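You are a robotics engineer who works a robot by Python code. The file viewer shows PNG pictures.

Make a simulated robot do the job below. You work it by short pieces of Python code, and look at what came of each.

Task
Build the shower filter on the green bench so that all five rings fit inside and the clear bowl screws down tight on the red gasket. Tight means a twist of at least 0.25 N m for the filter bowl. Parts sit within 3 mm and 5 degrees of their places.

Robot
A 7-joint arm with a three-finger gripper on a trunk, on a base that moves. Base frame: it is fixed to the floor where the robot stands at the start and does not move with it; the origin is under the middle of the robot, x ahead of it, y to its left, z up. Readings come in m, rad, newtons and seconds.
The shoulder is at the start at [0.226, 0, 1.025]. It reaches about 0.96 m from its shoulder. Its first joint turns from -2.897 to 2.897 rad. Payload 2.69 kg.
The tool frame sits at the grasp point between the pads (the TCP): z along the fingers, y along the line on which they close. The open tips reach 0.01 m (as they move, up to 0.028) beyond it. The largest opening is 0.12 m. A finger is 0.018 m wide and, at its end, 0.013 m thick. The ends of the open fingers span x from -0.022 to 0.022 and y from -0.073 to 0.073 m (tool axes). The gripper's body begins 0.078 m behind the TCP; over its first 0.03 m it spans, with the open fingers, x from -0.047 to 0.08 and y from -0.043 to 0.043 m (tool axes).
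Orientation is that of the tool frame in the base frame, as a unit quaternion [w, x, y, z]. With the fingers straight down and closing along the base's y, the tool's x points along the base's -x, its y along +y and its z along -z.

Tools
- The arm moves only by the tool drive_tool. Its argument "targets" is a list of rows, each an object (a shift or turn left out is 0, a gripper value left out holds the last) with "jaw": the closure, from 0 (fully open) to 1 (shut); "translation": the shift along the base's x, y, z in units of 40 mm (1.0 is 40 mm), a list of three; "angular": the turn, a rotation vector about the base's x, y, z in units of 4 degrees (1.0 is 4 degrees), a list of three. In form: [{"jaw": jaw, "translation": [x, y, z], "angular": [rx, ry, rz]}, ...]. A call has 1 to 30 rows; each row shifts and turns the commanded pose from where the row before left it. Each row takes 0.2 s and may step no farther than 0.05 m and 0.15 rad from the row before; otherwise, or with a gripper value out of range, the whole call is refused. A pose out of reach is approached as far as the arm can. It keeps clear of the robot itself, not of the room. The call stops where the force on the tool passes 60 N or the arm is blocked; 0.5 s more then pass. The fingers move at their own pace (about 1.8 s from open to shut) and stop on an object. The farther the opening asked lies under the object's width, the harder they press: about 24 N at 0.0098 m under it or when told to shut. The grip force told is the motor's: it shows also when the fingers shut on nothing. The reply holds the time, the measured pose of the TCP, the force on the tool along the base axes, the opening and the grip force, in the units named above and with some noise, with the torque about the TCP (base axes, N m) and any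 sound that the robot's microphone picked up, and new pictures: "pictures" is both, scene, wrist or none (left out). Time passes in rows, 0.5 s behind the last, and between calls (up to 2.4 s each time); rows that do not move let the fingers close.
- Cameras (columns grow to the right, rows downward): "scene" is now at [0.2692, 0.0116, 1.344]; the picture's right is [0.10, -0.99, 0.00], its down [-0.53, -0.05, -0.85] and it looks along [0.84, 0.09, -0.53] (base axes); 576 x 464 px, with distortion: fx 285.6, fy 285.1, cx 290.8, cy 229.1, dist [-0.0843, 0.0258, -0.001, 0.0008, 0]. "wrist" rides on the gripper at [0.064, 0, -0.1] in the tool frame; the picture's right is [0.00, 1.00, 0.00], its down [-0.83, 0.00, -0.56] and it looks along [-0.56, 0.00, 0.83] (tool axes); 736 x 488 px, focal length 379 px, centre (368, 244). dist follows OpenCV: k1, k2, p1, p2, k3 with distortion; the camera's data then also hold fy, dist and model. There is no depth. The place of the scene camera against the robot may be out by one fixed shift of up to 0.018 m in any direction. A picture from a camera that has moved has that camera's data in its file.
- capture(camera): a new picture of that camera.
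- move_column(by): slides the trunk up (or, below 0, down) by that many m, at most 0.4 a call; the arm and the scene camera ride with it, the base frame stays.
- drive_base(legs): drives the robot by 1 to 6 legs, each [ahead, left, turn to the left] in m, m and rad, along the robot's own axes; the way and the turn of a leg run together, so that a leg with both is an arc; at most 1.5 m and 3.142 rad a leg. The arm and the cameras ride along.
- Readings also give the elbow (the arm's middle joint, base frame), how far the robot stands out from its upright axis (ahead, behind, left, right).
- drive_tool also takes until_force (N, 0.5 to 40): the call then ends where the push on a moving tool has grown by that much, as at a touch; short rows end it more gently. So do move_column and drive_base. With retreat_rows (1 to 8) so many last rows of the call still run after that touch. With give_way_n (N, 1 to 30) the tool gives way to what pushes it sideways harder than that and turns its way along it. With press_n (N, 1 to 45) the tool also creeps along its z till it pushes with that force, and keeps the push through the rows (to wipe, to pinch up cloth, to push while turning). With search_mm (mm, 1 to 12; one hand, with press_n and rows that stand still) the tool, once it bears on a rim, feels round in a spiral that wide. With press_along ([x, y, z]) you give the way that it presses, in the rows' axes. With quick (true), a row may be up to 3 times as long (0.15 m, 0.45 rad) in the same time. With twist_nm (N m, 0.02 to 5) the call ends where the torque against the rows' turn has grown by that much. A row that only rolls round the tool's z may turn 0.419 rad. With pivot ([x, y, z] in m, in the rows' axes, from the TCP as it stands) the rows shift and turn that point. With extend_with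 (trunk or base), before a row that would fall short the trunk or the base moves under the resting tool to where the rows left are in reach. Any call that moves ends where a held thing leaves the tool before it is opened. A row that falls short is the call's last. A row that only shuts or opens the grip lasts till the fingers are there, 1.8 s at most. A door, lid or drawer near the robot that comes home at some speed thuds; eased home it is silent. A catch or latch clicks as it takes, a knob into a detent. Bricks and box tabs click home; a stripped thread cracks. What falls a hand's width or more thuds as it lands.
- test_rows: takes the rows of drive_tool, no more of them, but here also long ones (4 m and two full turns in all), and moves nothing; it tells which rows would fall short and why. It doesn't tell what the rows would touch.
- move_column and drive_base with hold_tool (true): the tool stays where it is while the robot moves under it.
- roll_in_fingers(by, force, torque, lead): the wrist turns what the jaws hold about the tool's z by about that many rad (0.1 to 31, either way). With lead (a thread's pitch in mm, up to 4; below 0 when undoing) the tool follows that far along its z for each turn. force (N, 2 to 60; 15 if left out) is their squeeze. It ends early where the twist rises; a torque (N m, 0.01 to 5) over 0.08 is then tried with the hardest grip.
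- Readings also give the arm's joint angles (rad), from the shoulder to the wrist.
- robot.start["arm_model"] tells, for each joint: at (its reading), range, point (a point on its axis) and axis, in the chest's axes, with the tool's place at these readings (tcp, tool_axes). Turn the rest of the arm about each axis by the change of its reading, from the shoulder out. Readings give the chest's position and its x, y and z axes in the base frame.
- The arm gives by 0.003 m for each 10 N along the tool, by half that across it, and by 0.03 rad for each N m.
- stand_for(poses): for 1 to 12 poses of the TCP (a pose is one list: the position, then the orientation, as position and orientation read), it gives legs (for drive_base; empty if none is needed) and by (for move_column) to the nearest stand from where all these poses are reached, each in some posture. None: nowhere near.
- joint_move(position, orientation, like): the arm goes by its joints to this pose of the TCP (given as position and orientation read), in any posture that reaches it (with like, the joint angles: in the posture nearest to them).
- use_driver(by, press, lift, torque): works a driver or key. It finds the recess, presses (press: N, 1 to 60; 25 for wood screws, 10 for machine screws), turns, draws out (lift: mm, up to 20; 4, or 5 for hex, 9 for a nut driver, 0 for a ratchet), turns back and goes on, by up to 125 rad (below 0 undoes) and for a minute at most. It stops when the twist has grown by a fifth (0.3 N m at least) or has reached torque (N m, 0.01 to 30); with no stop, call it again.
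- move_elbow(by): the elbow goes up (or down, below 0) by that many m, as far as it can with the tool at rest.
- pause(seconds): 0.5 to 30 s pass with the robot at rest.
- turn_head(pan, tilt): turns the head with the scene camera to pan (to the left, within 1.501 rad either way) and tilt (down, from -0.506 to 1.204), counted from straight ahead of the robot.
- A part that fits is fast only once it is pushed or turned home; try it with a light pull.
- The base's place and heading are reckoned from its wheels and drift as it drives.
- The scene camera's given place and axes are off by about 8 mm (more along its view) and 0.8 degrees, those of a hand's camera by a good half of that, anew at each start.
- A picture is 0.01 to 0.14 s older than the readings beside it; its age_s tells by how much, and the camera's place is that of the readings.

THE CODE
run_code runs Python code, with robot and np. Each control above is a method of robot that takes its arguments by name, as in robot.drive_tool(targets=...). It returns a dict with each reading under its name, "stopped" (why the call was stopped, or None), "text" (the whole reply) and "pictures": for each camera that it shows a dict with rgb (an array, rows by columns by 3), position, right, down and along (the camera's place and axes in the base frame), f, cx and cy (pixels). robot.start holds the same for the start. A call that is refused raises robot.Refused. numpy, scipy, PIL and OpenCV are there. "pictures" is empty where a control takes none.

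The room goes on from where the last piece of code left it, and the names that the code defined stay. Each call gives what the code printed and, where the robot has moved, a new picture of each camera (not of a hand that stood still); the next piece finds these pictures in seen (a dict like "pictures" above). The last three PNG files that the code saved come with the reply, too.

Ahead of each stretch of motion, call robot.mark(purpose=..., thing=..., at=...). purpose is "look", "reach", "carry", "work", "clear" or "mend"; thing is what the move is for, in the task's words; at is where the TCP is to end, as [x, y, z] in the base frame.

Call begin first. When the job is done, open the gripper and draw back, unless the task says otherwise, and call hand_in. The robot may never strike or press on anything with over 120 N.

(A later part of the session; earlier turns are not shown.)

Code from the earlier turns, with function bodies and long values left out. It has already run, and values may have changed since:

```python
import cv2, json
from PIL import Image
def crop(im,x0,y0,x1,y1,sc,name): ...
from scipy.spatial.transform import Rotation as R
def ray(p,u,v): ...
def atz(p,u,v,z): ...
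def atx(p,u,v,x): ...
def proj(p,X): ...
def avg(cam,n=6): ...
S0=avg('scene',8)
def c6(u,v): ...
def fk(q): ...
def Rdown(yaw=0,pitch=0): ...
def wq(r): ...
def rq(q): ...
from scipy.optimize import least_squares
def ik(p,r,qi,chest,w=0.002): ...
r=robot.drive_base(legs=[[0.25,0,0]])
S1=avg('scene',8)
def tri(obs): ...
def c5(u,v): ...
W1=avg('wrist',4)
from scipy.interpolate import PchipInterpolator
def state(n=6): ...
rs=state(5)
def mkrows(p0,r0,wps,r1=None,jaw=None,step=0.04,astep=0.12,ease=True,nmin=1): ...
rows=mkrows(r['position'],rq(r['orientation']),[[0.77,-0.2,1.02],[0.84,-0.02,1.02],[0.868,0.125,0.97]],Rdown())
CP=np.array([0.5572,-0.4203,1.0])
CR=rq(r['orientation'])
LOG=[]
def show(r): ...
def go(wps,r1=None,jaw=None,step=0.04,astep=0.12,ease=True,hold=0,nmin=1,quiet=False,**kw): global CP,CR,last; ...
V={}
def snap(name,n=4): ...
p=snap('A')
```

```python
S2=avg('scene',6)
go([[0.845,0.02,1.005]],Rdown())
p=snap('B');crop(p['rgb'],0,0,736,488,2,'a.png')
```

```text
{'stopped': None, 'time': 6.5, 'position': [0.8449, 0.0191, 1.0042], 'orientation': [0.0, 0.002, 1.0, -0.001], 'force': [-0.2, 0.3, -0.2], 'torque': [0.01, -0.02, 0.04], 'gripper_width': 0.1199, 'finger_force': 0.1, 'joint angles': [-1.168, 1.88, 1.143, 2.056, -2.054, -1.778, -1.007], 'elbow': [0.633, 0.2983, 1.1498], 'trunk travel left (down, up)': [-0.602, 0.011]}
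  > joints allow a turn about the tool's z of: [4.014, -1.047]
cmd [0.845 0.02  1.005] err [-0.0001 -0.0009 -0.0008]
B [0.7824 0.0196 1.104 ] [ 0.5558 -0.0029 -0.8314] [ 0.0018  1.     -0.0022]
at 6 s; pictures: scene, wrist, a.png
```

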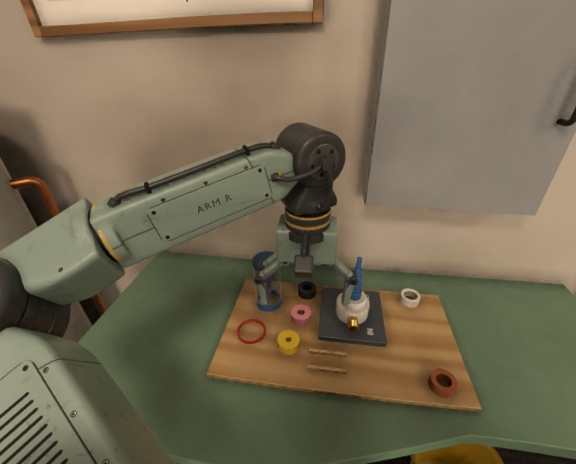

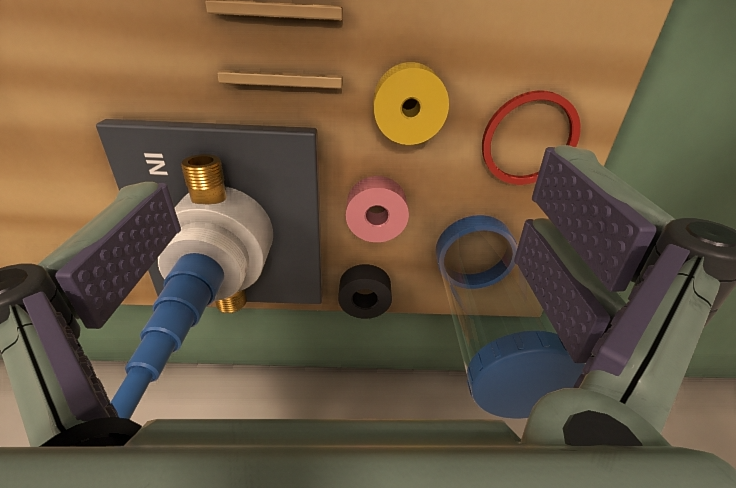

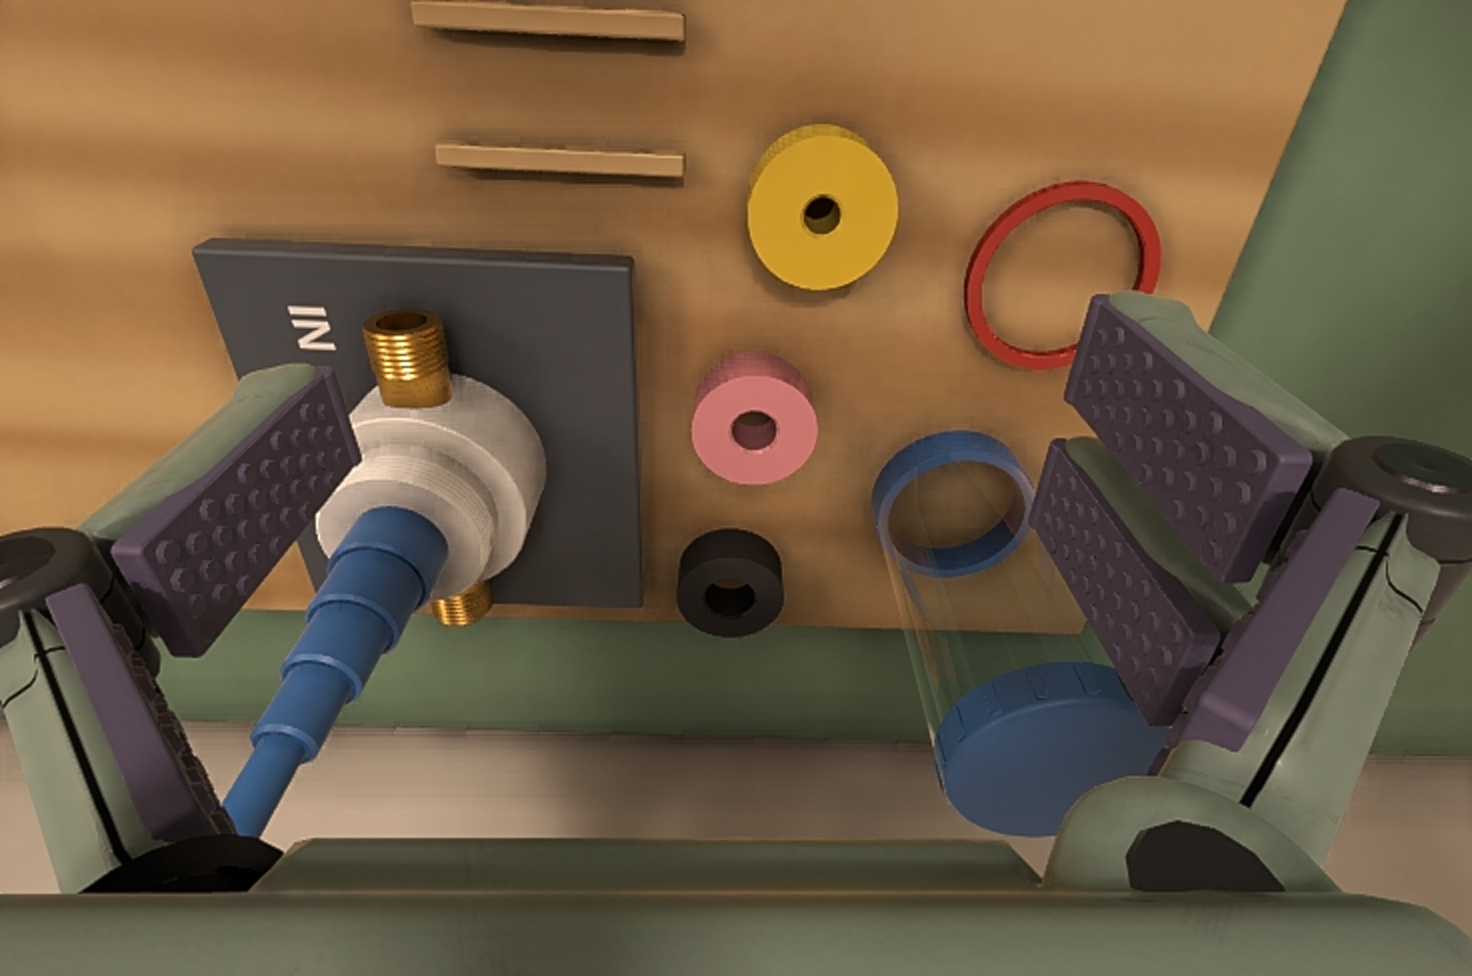

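```python
def c2(u,v): return ((u+.5)/2-.5,(v+.5)/2-.5)
A,B=V['A'],V['B']
for n,a,b in [('yellow',(1303,313),(822,215)),('plateFRtop',(731,340),(193,251)),('plateBLtop',(1008,641),(642,606)),('rail2a',(965,268),(437,165)),('rail2b',(1178,276),(684,177)),('rail1a',(990,157),(414,25)),('rail1b',(1218,167),(684,39)),('I',(800,386),(288,307))]:
    print(n,tri([(A,c2(*a)),(B,c2(*b))]))
crop(A['rgb'],380,190,540,430,5,'a.png');crop(B['rgb'],90,170,290,430,5,'b.png');crop(B['rgb'],420,80,600,430,4,'c.png')
```

```text
yellow (array([0.8368, 0.0428, 0.8857]), [[0.1, -0.3], [-0.1, 0.4]])
plateFRtop (array([ 0.8483, -0.1412,  0.8797]), [[0.0, -0.2], [0.0, 0.2]])
plateBLtop (array([ 0.991 , -0.0193,  0.8775]), [[0.0, -0.5], [-0.1, 0.6]])
rail2a (array([ 0.8252, -0.0653,  0.876 ]), [[-0.0, -0.0], [0.0, 0.1]])
rail2b (array([0.8281, 0.0042, 0.8765]), [[-0.2, 0.4], [0.1, -0.5]])
rail1a (array([ 0.7916, -0.0636,  0.8767]), [[0.0, -0.1], [0.0, 0.2]])
rail1b (array([0.7947, 0.0055, 0.8766]), [[-0.1, 0.1], [-0.0, -0.1]])
I (array([ 0.8644, -0.1174,  0.8819]), [[-0.0, -0.0], [0.0, 0.0]])
at 6 s; pictures: a.png, b.png, c.png
```

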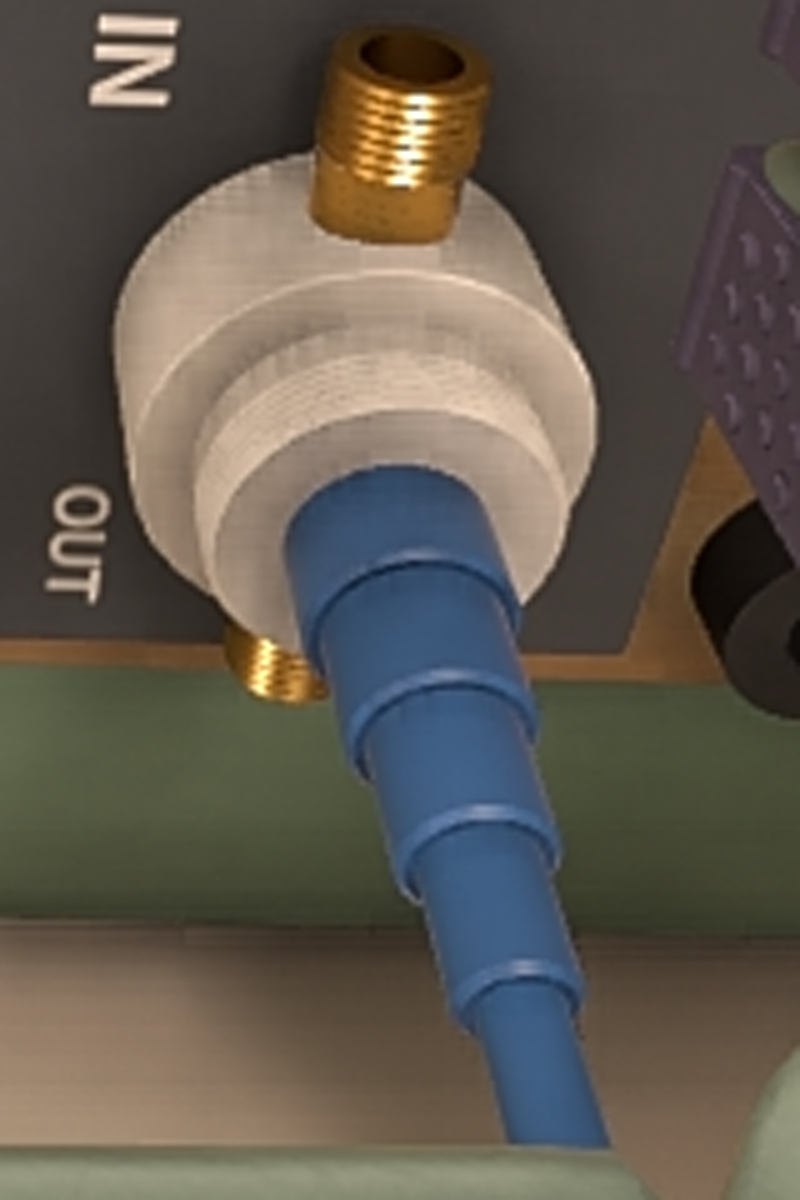

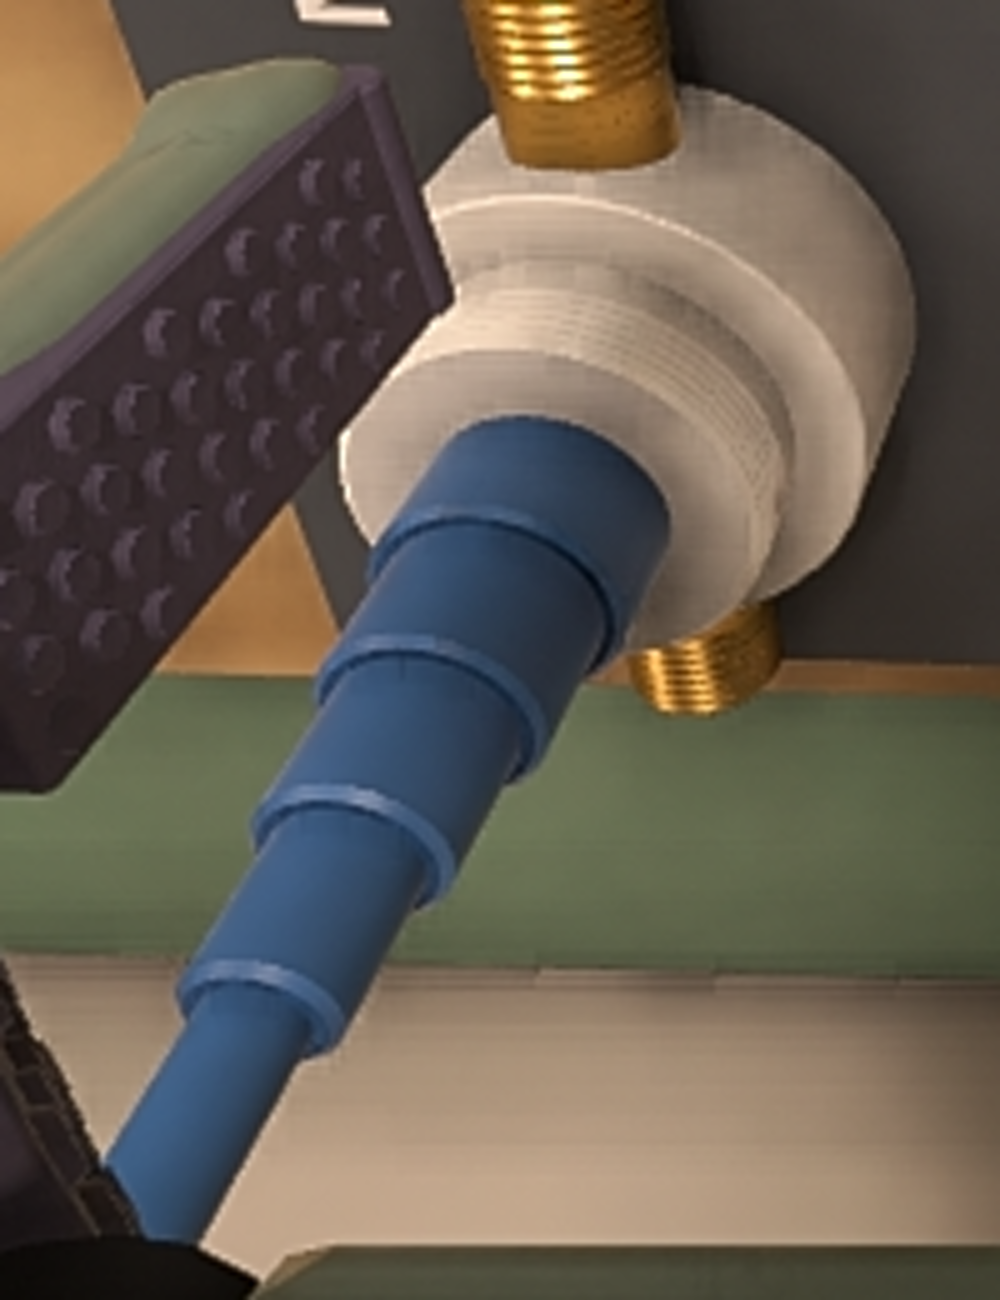

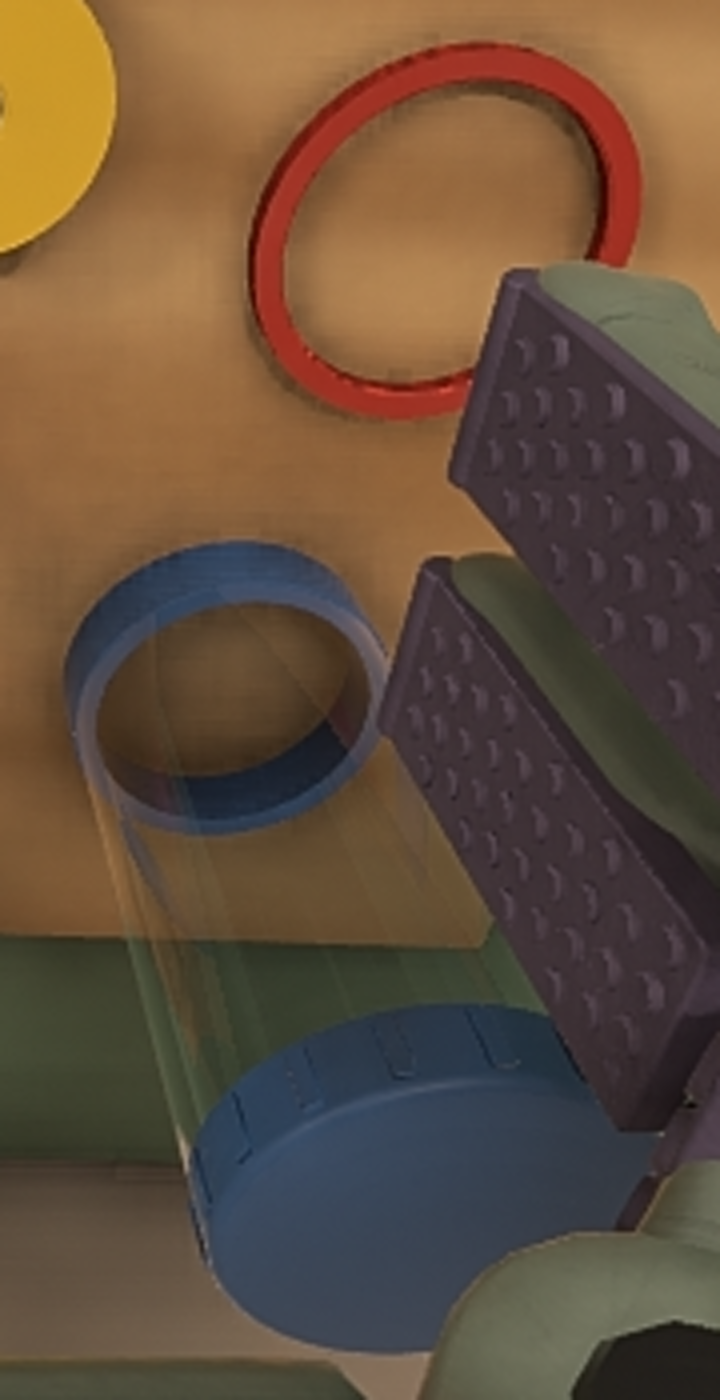

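```python
from scipy.ndimage import map_coordinates,gaussian_filter
def cc(x0,y0,sc): return lambda pts:[(x0+(u+.5)/sc-.5,y0+(v+.5)/sc-.5) for u,v in pts]
def fitc(obs,z=None,rad=None,xy=None,z0=0.9):
    D=[(np.array(p['position']),np.array([ray(p,*uv) for uv in pts])) for p,pts in obs]
    def pts(z): return np.vstack([o+d*((z-o[2])/d[:,2:3]) for o,d in D])
    def un(x): return (x[0] if xy is None else xy[0],x[1] if xy is None else xy[1],x[2] if z is None else z,x[3] if rad is None else rad)
    def res(x):
        a,b,zz,rr=un(x);return np.linalg.norm(pts(zz)[:,:2]-[a,b],axis=1)-rr
    zi=z0 if z is None else z;m=pts(zi).mean(0)
    o=least_squares(res,[m[0]+.003,m[1],zi,0.02],loss='soft_l1',f_scale=0.0004,x_scale=0.01)
    return np.array(un(o.x)).round(4),round(float(np.std(o.fun))*1000,2)
def circ(c,n=90,a0=0,a1=360):
    t=np.radians(np.linspace(a0,a1,n));return np.c_[c[0]+c[3]*np.cos(t),c[1]+c[3]*np.sin(t),np.full(n,c[2])]
def edges(p,c,a0=0,a1=360,n=60,w=2.5,minc=4):
    im=gaussian_filter(p['rgb'].astype(float),(0.6,0.6,0));U=proj(p,circ(c,n,a0,a1));T=np.gradient(U,axis=0);N=np.c_[T[:,1],-T[:,0]];N/=np.linalg.norm(N,axis=1)[:,None]
    t=np.arange(-w,w+.01,.1);out=[]
    for u,nn in zip(U,N):
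        L=u+t[:,None]*nn
        f=lambda L:np.stack([map_coordinates(im[...,k],[L[:,1],L[:,0]],order=1,mode='nearest') for k in range(3)],1)
        g=np.linalg.norm(f(L+.7*nn)-f(L-.7*nn),axis=1);i=g.argmax()
        if 0<i<len(t)-1 and g[i]>minc: out.append(tuple(L[i]))
    return out
def overlay(p,cs,box,sc,name,pts=None):
    x0,y0,x1,y1=box;c=cv2.resize(p['rgb'][y0:y1,x0:x1],None,fx=sc,fy=sc,interpolation=cv2.INTER_CUBIC)
    for k in cs:
        U=(proj(p,circ(k,60))-[x0,y0]+.5)*sc-.5
        for u in U: cv2.circle(c,(int(round(u[0])),int(round(u[1]))),1,(0,255,0),-1)
    for u in (pts or []):
        u=(np.array(u)-[x0,y0]+.5)*sc-.5;cv2.circle(c,(int(round(u[0])),int(round(u[1]))),2,(0,255,255),-1)
    Image.fromarray(c).save(name)
ca=cc(380,190,5);cb=cc(90,170,5);cg=cc(420,80,4);C2=cc(0,0,2)
sh=[(A,ca([(132,470),(165,370),(250,305),(385,271),(500,298),(570,355),(596,420),(575,505),(165,560)])),(B,cb([(440,214),(560,196),(680,220),(780,285),(850,380),(864,460),(835,550),(780,595)]))]
nk=[(A,ca([(216,545),(250,470),(320,422),(400,408),(490,428),(550,475),(567,530),(540,590),(240,610)])),(B,cb([(342,450),(420,362),(500,348),(600,368),(700,440),(750,530),(730,600),(660,642),(355,515)]))]
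pb=[(A,ca([(286,545),(305,500),(350,471),(400,464),(450,477),(480,505)])),(B,cb([(450,442),(490,420),(540,417),(600,437),(650,478),(669,525)]))]
s4=[(A,ca([(450,1003),(470,975),(520,959),(565,972),(583,1000)])),(B,cb([(178,995),(200,968),(250,959),(310,982),(340,1025),(325,1050)]))]
s3=[(A,ca([(393,870),(420,828),(480,804),(535,818),(560,850)])),(B,cb([(252,828),(280,795),(335,783),(410,808),(455,865),(440,900)]))]
s2=[(A,ca([(348,745),(380,697),(450,670),(510,683),(540,720)])),(B,cb([(315,692),(345,650),(410,633),(490,660),(545,725),(535,765)]))]
s1=[(A,ca([(304,635),(340,580),(420,548),(490,568),(520,610)])),(B,cb([(370,565),(400,522),(470,504),(560,533),(622,600),(615,655)]))]
for n,o,z0 in [('sh',sh,.91),('nk',nk,.93),('pb',pb,.93),('s1',s1,.95),('s2',s2,.96),('s3',s3,.98),('s4',s4,1.)]: print(n,fitc(o,z0=z0))
ye=[(A,C2([(1234,335),(1260,280),(1325,250),(1374,290),(1345,345),(1280,373)])),(B,C2([(748,215),(775,155),(825,136),(880,160),(898,210),(870,270),(820,290),(770,268)]))]
print('yellow',fitc(ye))
ga=[(A,C2([(1378,400),(1395,425),(1430,435),(1465,428),(1400,340),(1440,303)])),(B,cg([(254,270),(300,150),(400,65),(490,46),(590,80),(641,180),(630,250),(460,412),(390,419),(300,380)]))]
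print('gasket',fitc(ga))
zt=0.8857
O={}
for n,p,o,i in [('orange',A,[(360,92),(385,38),(430,20),(490,50),(515,115),(495,170),(455,189),(395,165)],[(389,100),(405,65),(435,57),(470,78),(482,115),(465,150),(440,155),(405,138)]),
 ('white',A,[(511,622),(530,592),(562,584),(598,598),(610,625),(595,652),(560,662),(525,649)],[(526,625),(540,606),(560,601),(585,609),(594,625),(582,644),(560,650),(535,642)]),
 ('pink',B,[(692,430),(712,390),(755,375),(800,392),(818,430),(798,470),(753,485),(710,469)],[(731,430),(754,410),(777,430),(754,451)]),
 ('black',B,[(678,595),(695,565),(730,555),(768,568),(782,597),(765,626),(730,636),(693,624)],[(704,596),(729,577),(755,597),(730,616)]),
 ('yellow',B,[(748,215),(775,155),(825,136),(880,160),(898,210),(870,270),(820,290),(770,268)],[(804,215),(822,194),(841,215),(822,236)])]:
    c=fitc([(p,C2(o))],z=zt)[0];c,e=fitc([(p,edges(p,c))],z=zt);O[n]=c
    ci=fitc([(p,C2(i))],z=zt)[0];print(n,c,e,fitc([(p,edges(p,ci,w=1.5))],z=zt))
bb=fitc([(B,cg([(66,680),(90,610),(160,556),(240,541),(320,565),(370,620)]))],z=0.8675);print('bowl bottom',bb)
for z in (0.88,0.883):print('collar top',fitc([(B,cg([(76,730),(110,650),(180,595),(250,584),(330,605),(385,670),(360,765),(290,818),(200,834),(120,805)]))],z=z))
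for z in (0.98,0.99,1.0):print('cap',fitc([(B,cg([(212,1240),(240,1170),(330,1110),(450,1080),(560,1085),(250,1305),(330,1345),(420,1352)]))],z=z))
print('wall',atz(A,*c2(400,738),0.857),atz(A,*c2(900,750),0.857),atz(B,*c2(600,732),0.857))
```

```text
sh (array([ 0.92  , -0.0799,  0.9106,  0.0326]), 0.47)
nk (array([ 0.919 , -0.0797,  0.9291,  0.0229]), 0.44)
pb (array([ 0.9198, -0.0799,  0.9278,  0.0134]), 0.19)
s1 (array([ 0.9198, -0.0797,  0.9445,  0.0136]), 0.27)
s2 (array([ 0.92  , -0.0795,  0.9624,  0.0113]), 0.34)
s3 (array([ 0.9206, -0.0796,  0.9798,  0.0092]), 0.35)
s4 (array([ 0.9206, -0.0796,  0.9978,  0.0067]), 0.33)
yellow (array([0.8372, 0.0431, 0.8855, 0.0209]), 0.26)
gasket (array([0.8608, 0.1207, 0.8708, 0.0295]), 0.34)
orange [ 0.7773 -0.2228  0.8857  0.021 ] 0.19 (array([ 0.7769, -0.223 ,  0.8857,  0.0125]), 0.33)
white [ 0.975  -0.2147  0.8857  0.021 ] 0.75 (array([ 0.9743, -0.2145,  0.8857,  0.0141]), 0.39)
pink [0.906  0.0246 0.8857 0.0207] 0.13 (array([0.9053, 0.0245, 0.8857, 0.0074]), 0.12)
black [0.9791 0.0162 0.8857 0.0205] 0.38 (array([0.9783, 0.016 , 0.8857, 0.0096]), 0.33)
yellow [0.837  0.043  0.8857 0.0208] 0.1 (array([0.8367, 0.0428, 0.8857, 0.0051]), 0.16)
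bowl bottom (array([0.9439, 0.0985, 0.8675, 0.0286]), 0.41)
collar top (array([0.9451, 0.0985, 0.88  , 0.028 ]), 0.44)
collar top (array([0.9429, 0.0975, 0.883 , 0.0276]), 0.44)
cap (array([0.9546, 0.1027, 0.98  , 0.0286]), 0.52)
cap (array([0.9407, 0.096 , 0.99  , 0.0263]), 0.48)
cap (array([0.9268, 0.0893, 1.    , 0.024 ]), 0.44)
wall [ 1.08391458 -0.31988471  0.857     ] [ 1.09428787 -0.05135651  0.857     ] [ 1.09369474 -0.04966056  0.857     ]
at 6 s; pictures: none, as the robot has not moved
```

```python
for p in (A,B):
    Rt=rq(p['quat']).as_matrix();print(Rt.T@(p['position']-p['tcp']),Rt.T@p['along'],Rt.T@p['right'])
crop(B['rgb'],130,170,200,245,12,'a.png');crop(A['rgb'],500,135,580,280,8,'b.png')
```

```text
[ 0.06400549  0.00114379 -0.10010274] [-0.55559943  0.0020854   0.83149971] [ 0.0018     1.0000002 -0.0013   ]
[ 6.25011008e-02  5.03972480e-05 -9.98005504e-02] [-0.55580383  0.00098601  0.83140191] [2.2000032e-03 1.0000016e+00 1.9999840e-04]
at 6 s; pictures: a.png, b.png
```

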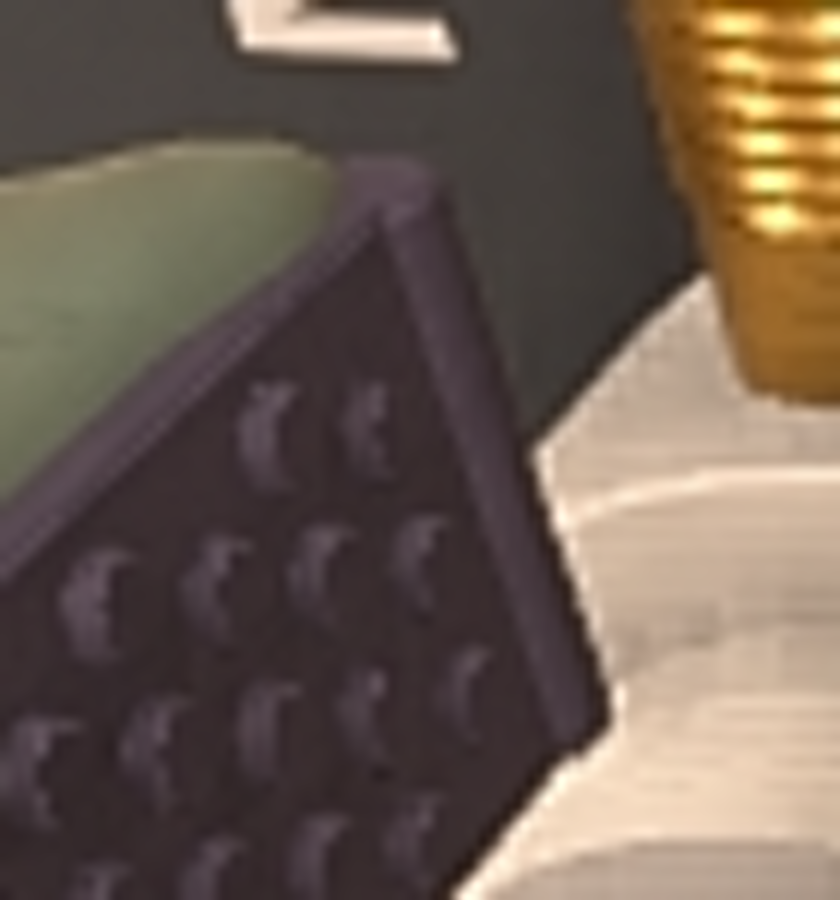

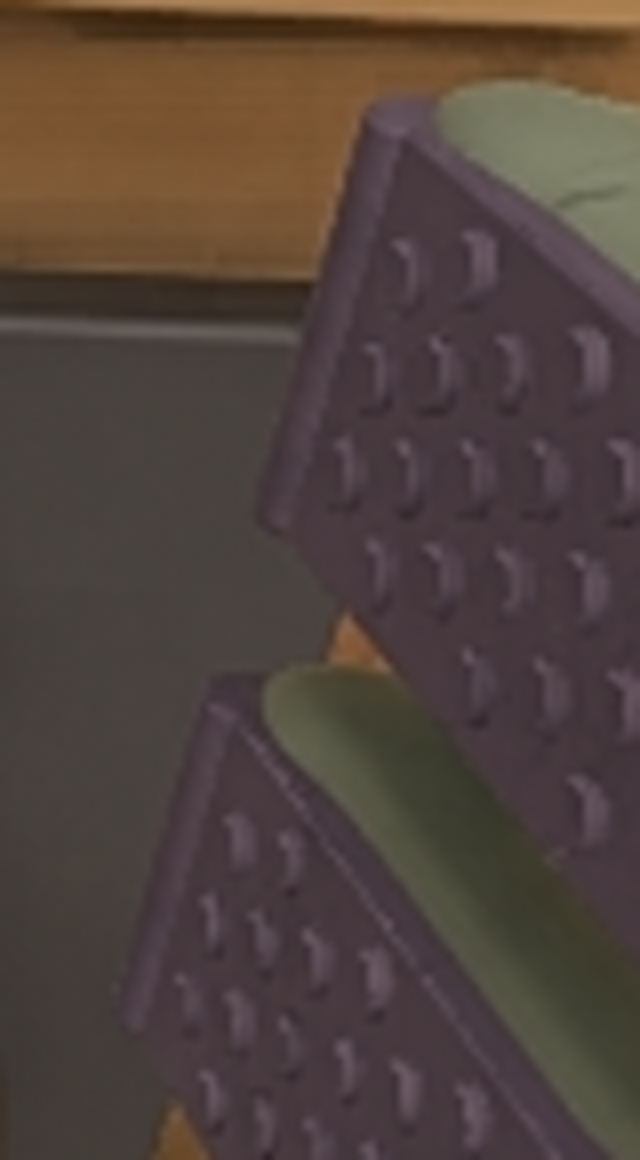

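```python
L=cc(130,170,12)([(440,172),(612,722)]);Rr=cc(500,135,8)([(368,108),(257,517),(210,680),(117,1020)])
al=np.array([-0.5555,0,0.8315]);al/=np.linalg.norm(al);ri=np.array([0,1.,0]);dn=np.cross(al,ri)
def camtool(x):
    Q=R.from_rotvec(x[3:6]).as_matrix()
    return dict(position=np.array([.064,0,-.1])+x[:3],right=Q@ri,down=Q@dn,along=Q@al,f=379.2,cx=367.5,cy=243.5)
def fres(x,wr=1):
    w=x[6];X=[[w,-.06,.01],[-w,-.06,.01],[.013+w,.06,.01],[.013-w,.06,.01],[-.013+w,.06,.01],[-.013-w,.06,.01]]
    return np.r_[(proj(camtool(x),X)-np.array(L+Rr)).ravel()/.5,x[:3]/.004,x[3:6]/.006*wr]
for wr in (1,100):
    o=least_squares(fres,[0,0,0,0,0,0,.007],args=(wr,));print(o.x.round(4),o.fun.round(1))
```

```text
[-0.0022  0.005  -0.003  -0.0001 -0.0022 -0.0072  0.0088] [-0.  -0.3  0.4  0.7  0.6 -1.3 -0.3 -0.3 -0.5  2.1 -0.1 -0.6 -0.5  1.2
 -0.8 -0.  -0.4 -1.2]
[-0.0024  0.0055 -0.0031  0.     -0.     -0.      0.0088] [-0.2  2.9  0.8  3.5 -0.5 -3.3 -0.4 -1.9 -0.3  0.8  0.8 -1.6 -0.6  1.4
 -0.8  0.1 -0.  -0.3]
at 6 s; pictures: none, as the robot has not moved
```

```python
XC=least_squares(fres,[0,0,0,0,0,0,.007]).x
RN=np.c_[ri,dn,al]
def toolpose(p):
    Rc=np.c_[p['right'],p['down'],p['along']];Rt=R.from_matrix(Rc@RN.T)
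    Rt=R.concatenate([Rt,rq(p['quat'])]).mean([2,1])
    t=(p['position']-Rt.apply([.064,0,-.1])+p['tcp'])/2
    return t,Rt
def cal(p,x=None,d=np.zeros(6)):
    t,Rt=toolpose(p);t=t+d[:3];Rt=R.from_rotvec(d[3:])*Rt;c=camtool(XC if x is None else x)
    return dict(rgb=p['rgb'],position=t+Rt.apply(c['position']),right=Rt.apply(c['right']),down=Rt.apply(c['down']),along=Rt.apply(c['along']),f=379.2,cx=367.5,cy=243.5,t=t,Rt=Rt)
cA,cB=cal(A),cal(B)
sub=lambda o:[(cA if p is A else cB,pts) for p,pts in o]
for n,o,z0 in [('sh',sh,.91),('pb',pb,.93),('s4',s4,1.),('ga',ga,.87),('ye',ye,.88)]: print(n,fitc(sub(o),z0=z0))
go([[0.857,0.10,0.975],[0.861,0.126,0.925]],Rdown(),jaw=0.37,step=0.03)
p=snap('C');crop(p['rgb'],0,0,736,488,2,'a.png')
```

```text
sh (array([ 0.923 , -0.074 ,  0.9136,  0.0328]), 0.43)
pb (array([ 0.9228, -0.0741,  0.9308,  0.0134]), 0.15)
s4 (array([ 0.9234, -0.0738,  1.001 ,  0.0067]), 0.27)
ga (array([0.8626, 0.1269, 0.8733, 0.0296]), 0.37)
ye (array([0.8394, 0.0488, 0.8881, 0.021 ]), 0.25)
{'stopped': None, 'time': 8.0, 'position': [0.8601, 0.1252, 0.9241], 'orientation': [-0.001, 0.002, 1.0, -0.001], 'force': [0.4, 0.5, 0.8], 'torque': [-0.01, 0.0, -0.01], 'gripper_width': 0.0755, 'finger_force': 0.0, 'joint angles': [-1.372, 1.761, 1.311, 2.058, -1.864, -1.705, -0.733], 'elbow': [0.5766, 0.3376, 1.101], 'trunk travel left (down, up)': [-0.602, 0.011]}
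  > joints allow a turn about the tool's z of: [3.665, -1.745]
cmd [0.861 0.126 0.925] err [-0.0009 -0.0008 -0.0009]
C [0.7979 0.1268 1.0244] [ 5.556e-01  5.000e-04 -8.315e-01] [-0.0033  1.     -0.0015]
at 8 s; pictures: scene, wrist, a.png
```

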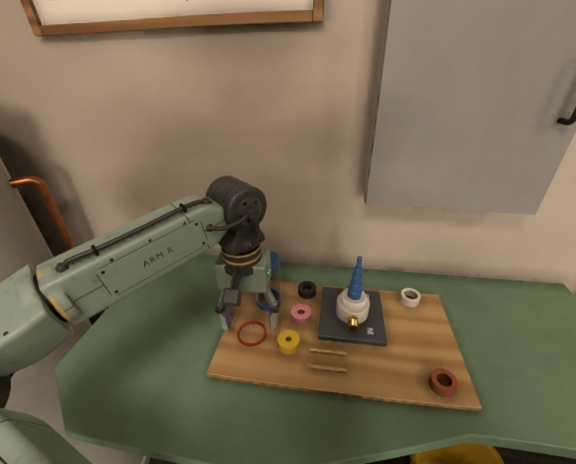

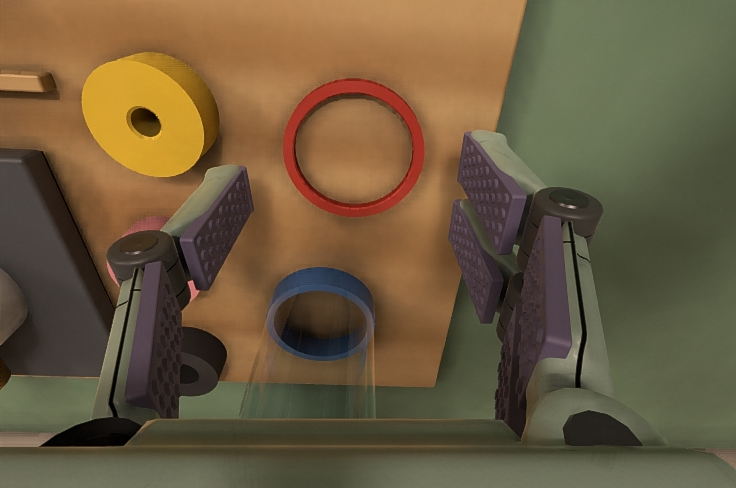

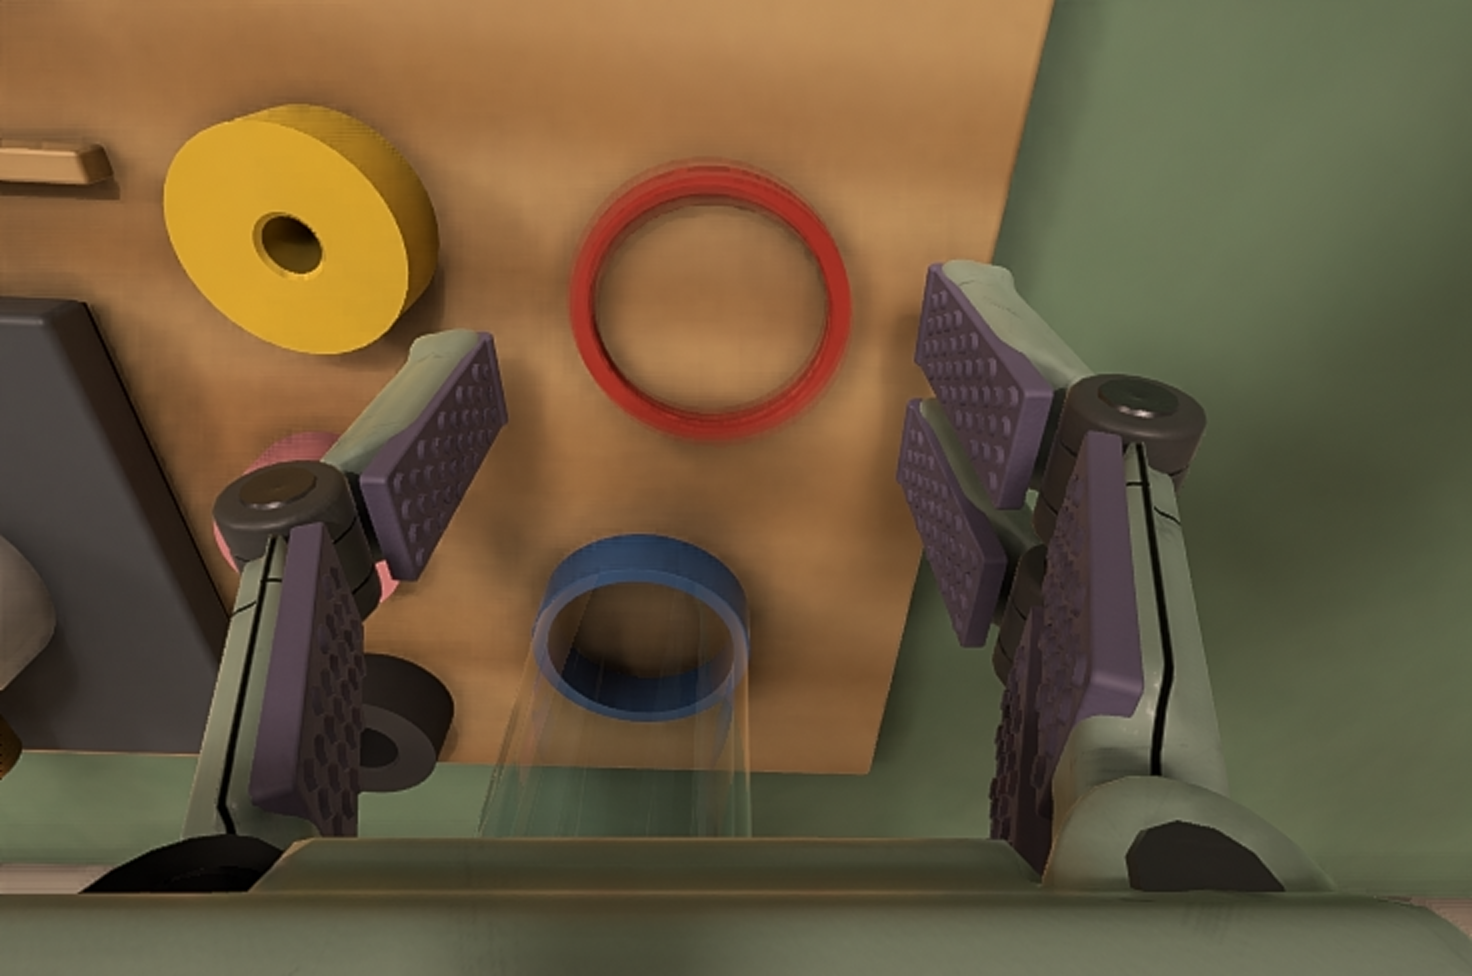

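```python
def redc(im,box):
    x0,y0,x1,y1=box;a=im[y0:y1,x0:x1].astype(int);m=(a[...,0]>2.3*a[...,1])&(a[...,0]>90);v,u=np.nonzero(m);return round(u.mean()+x0,1),round(v.mean()+y0,1),m.sum()
print(redc(seen['wrist']['rgb'],(260,50,450,240)))
for i in range(6):
    x=robot.capture(camera='wrist');print(x['taken'],x['pictures']['wrist']['age_s'],redc(x['pictures']['wrist']['rgb'],(260,50,450,240)))
p=snap('C');C=p;cC=cal(C);crop(p['rgb'],200,50,500,260,5,'a.png')
```

```text
(np.float64(354.1), np.float64(145.7), np.int64(4958))
 0.047 (np.float64(337.4), np.float64(111.0), np.int64(2529))
 0.047 (np.float64(336.9), np.float64(111.0), np.int64(2535))
 0.047 (np.float64(336.2), np.float64(110.9), np.int64(2543))
 0.047 (np.float64(337.1), np.float64(111.1), np.int64(2538))
 0.047 (np.float64(336.9), np.float64(111.0), np.int64(2538))
 0.047 (np.float64(336.7), np.float64(111.0), np.int64(2545))
C [0.7979 0.1265 1.0247] [ 0.5562  0.0009 -0.8311] [-0.0035  1.     -0.0012]
at 9 s; pictures: a.png
```

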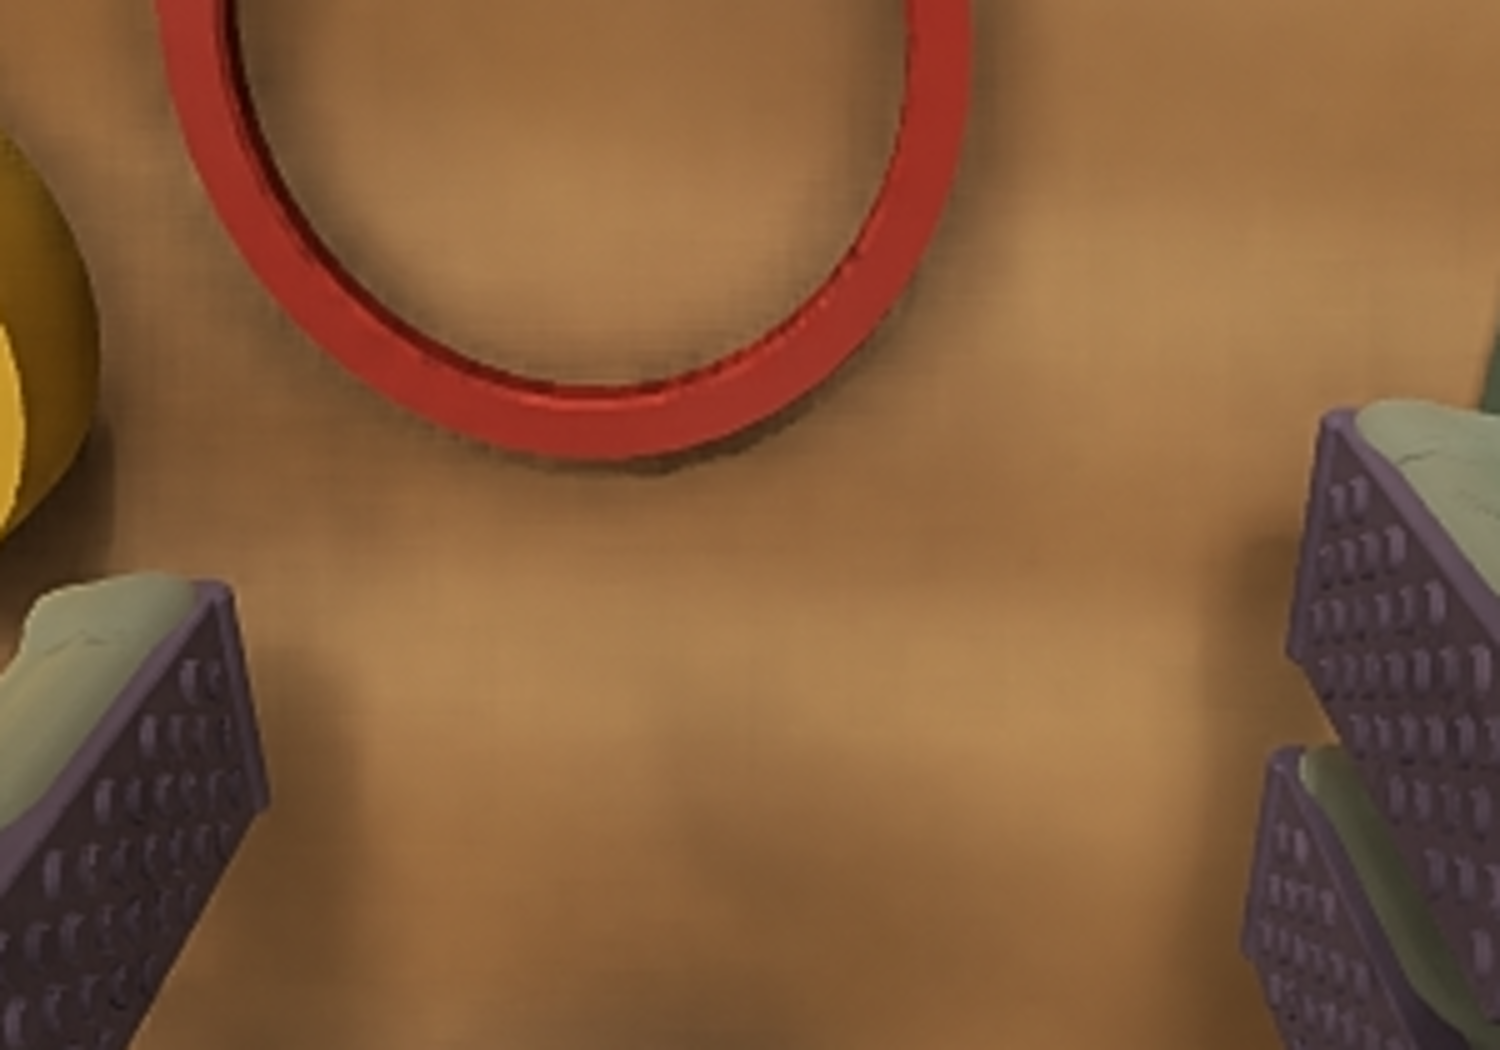

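```python
p=snap('C2');print(redc(p['rgb'],(260,50,450,240)));C=p;cC=cal(C)
crop(p['rgb'],0,0,736,488,2,'a.png')
g=fitc([(cC,cc(200,50,5)([(160,10),(200,180),(330,370),(590,460),(800,390),(930,230),(972,20)]))],z=0.8733)[0]
g,e=fitc([(cC,edges(cC,g,-110,110))],z=0.8733);print(g,e)
yC=(cC,C2([(165,210),(190,145),(255,119),(340,150),(400,230),(400,310),(330,353),(230,320)]))
y=fitc(sub(ye)+[yC])[0];print(y)
ob=[(c,edges(c,y,w=4)) for c in (cA,cB,cC)];print(fitc(ob))
for o in ob: print(fitc([o],z=0.888),fitc([o],rad=0.021))
S3=avg('scene',4);crop(S3['rgb'],180,210,490,410,4,'b.png')
crop(C['rgb'],200,120,510,250,5,'c.png')
```

```text
C2 [0.7979 0.1265 1.0247] [ 0.5562  0.0009 -0.8311] [-0.0035  1.     -0.0012]
(np.float64(336.7), np.float64(111.0), np.int64(2545))
[0.8219 0.1107 0.8733 0.0299] 0.06
[0.8399 0.0492 0.8874 0.021 ]
(array([0.8397, 0.0491, 0.8876, 0.021 ]), 0.45)
(array([0.8394, 0.0489, 0.888 , 0.0209]), 0.24) (array([0.8399, 0.0499, 0.8867, 0.021 ]), 0.24)
(array([0.8392, 0.0487, 0.888 , 0.021 ]), 0.1) (array([0.8393, 0.0487, 0.8876, 0.021 ]), 0.1)
(array([0.8403, 0.0497, 0.888 , 0.0211]), 0.17) (array([0.8401, 0.0501, 0.8887, 0.021 ]), 0.17)
at 9 s; pictures: a.png, b.png, c.png
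```

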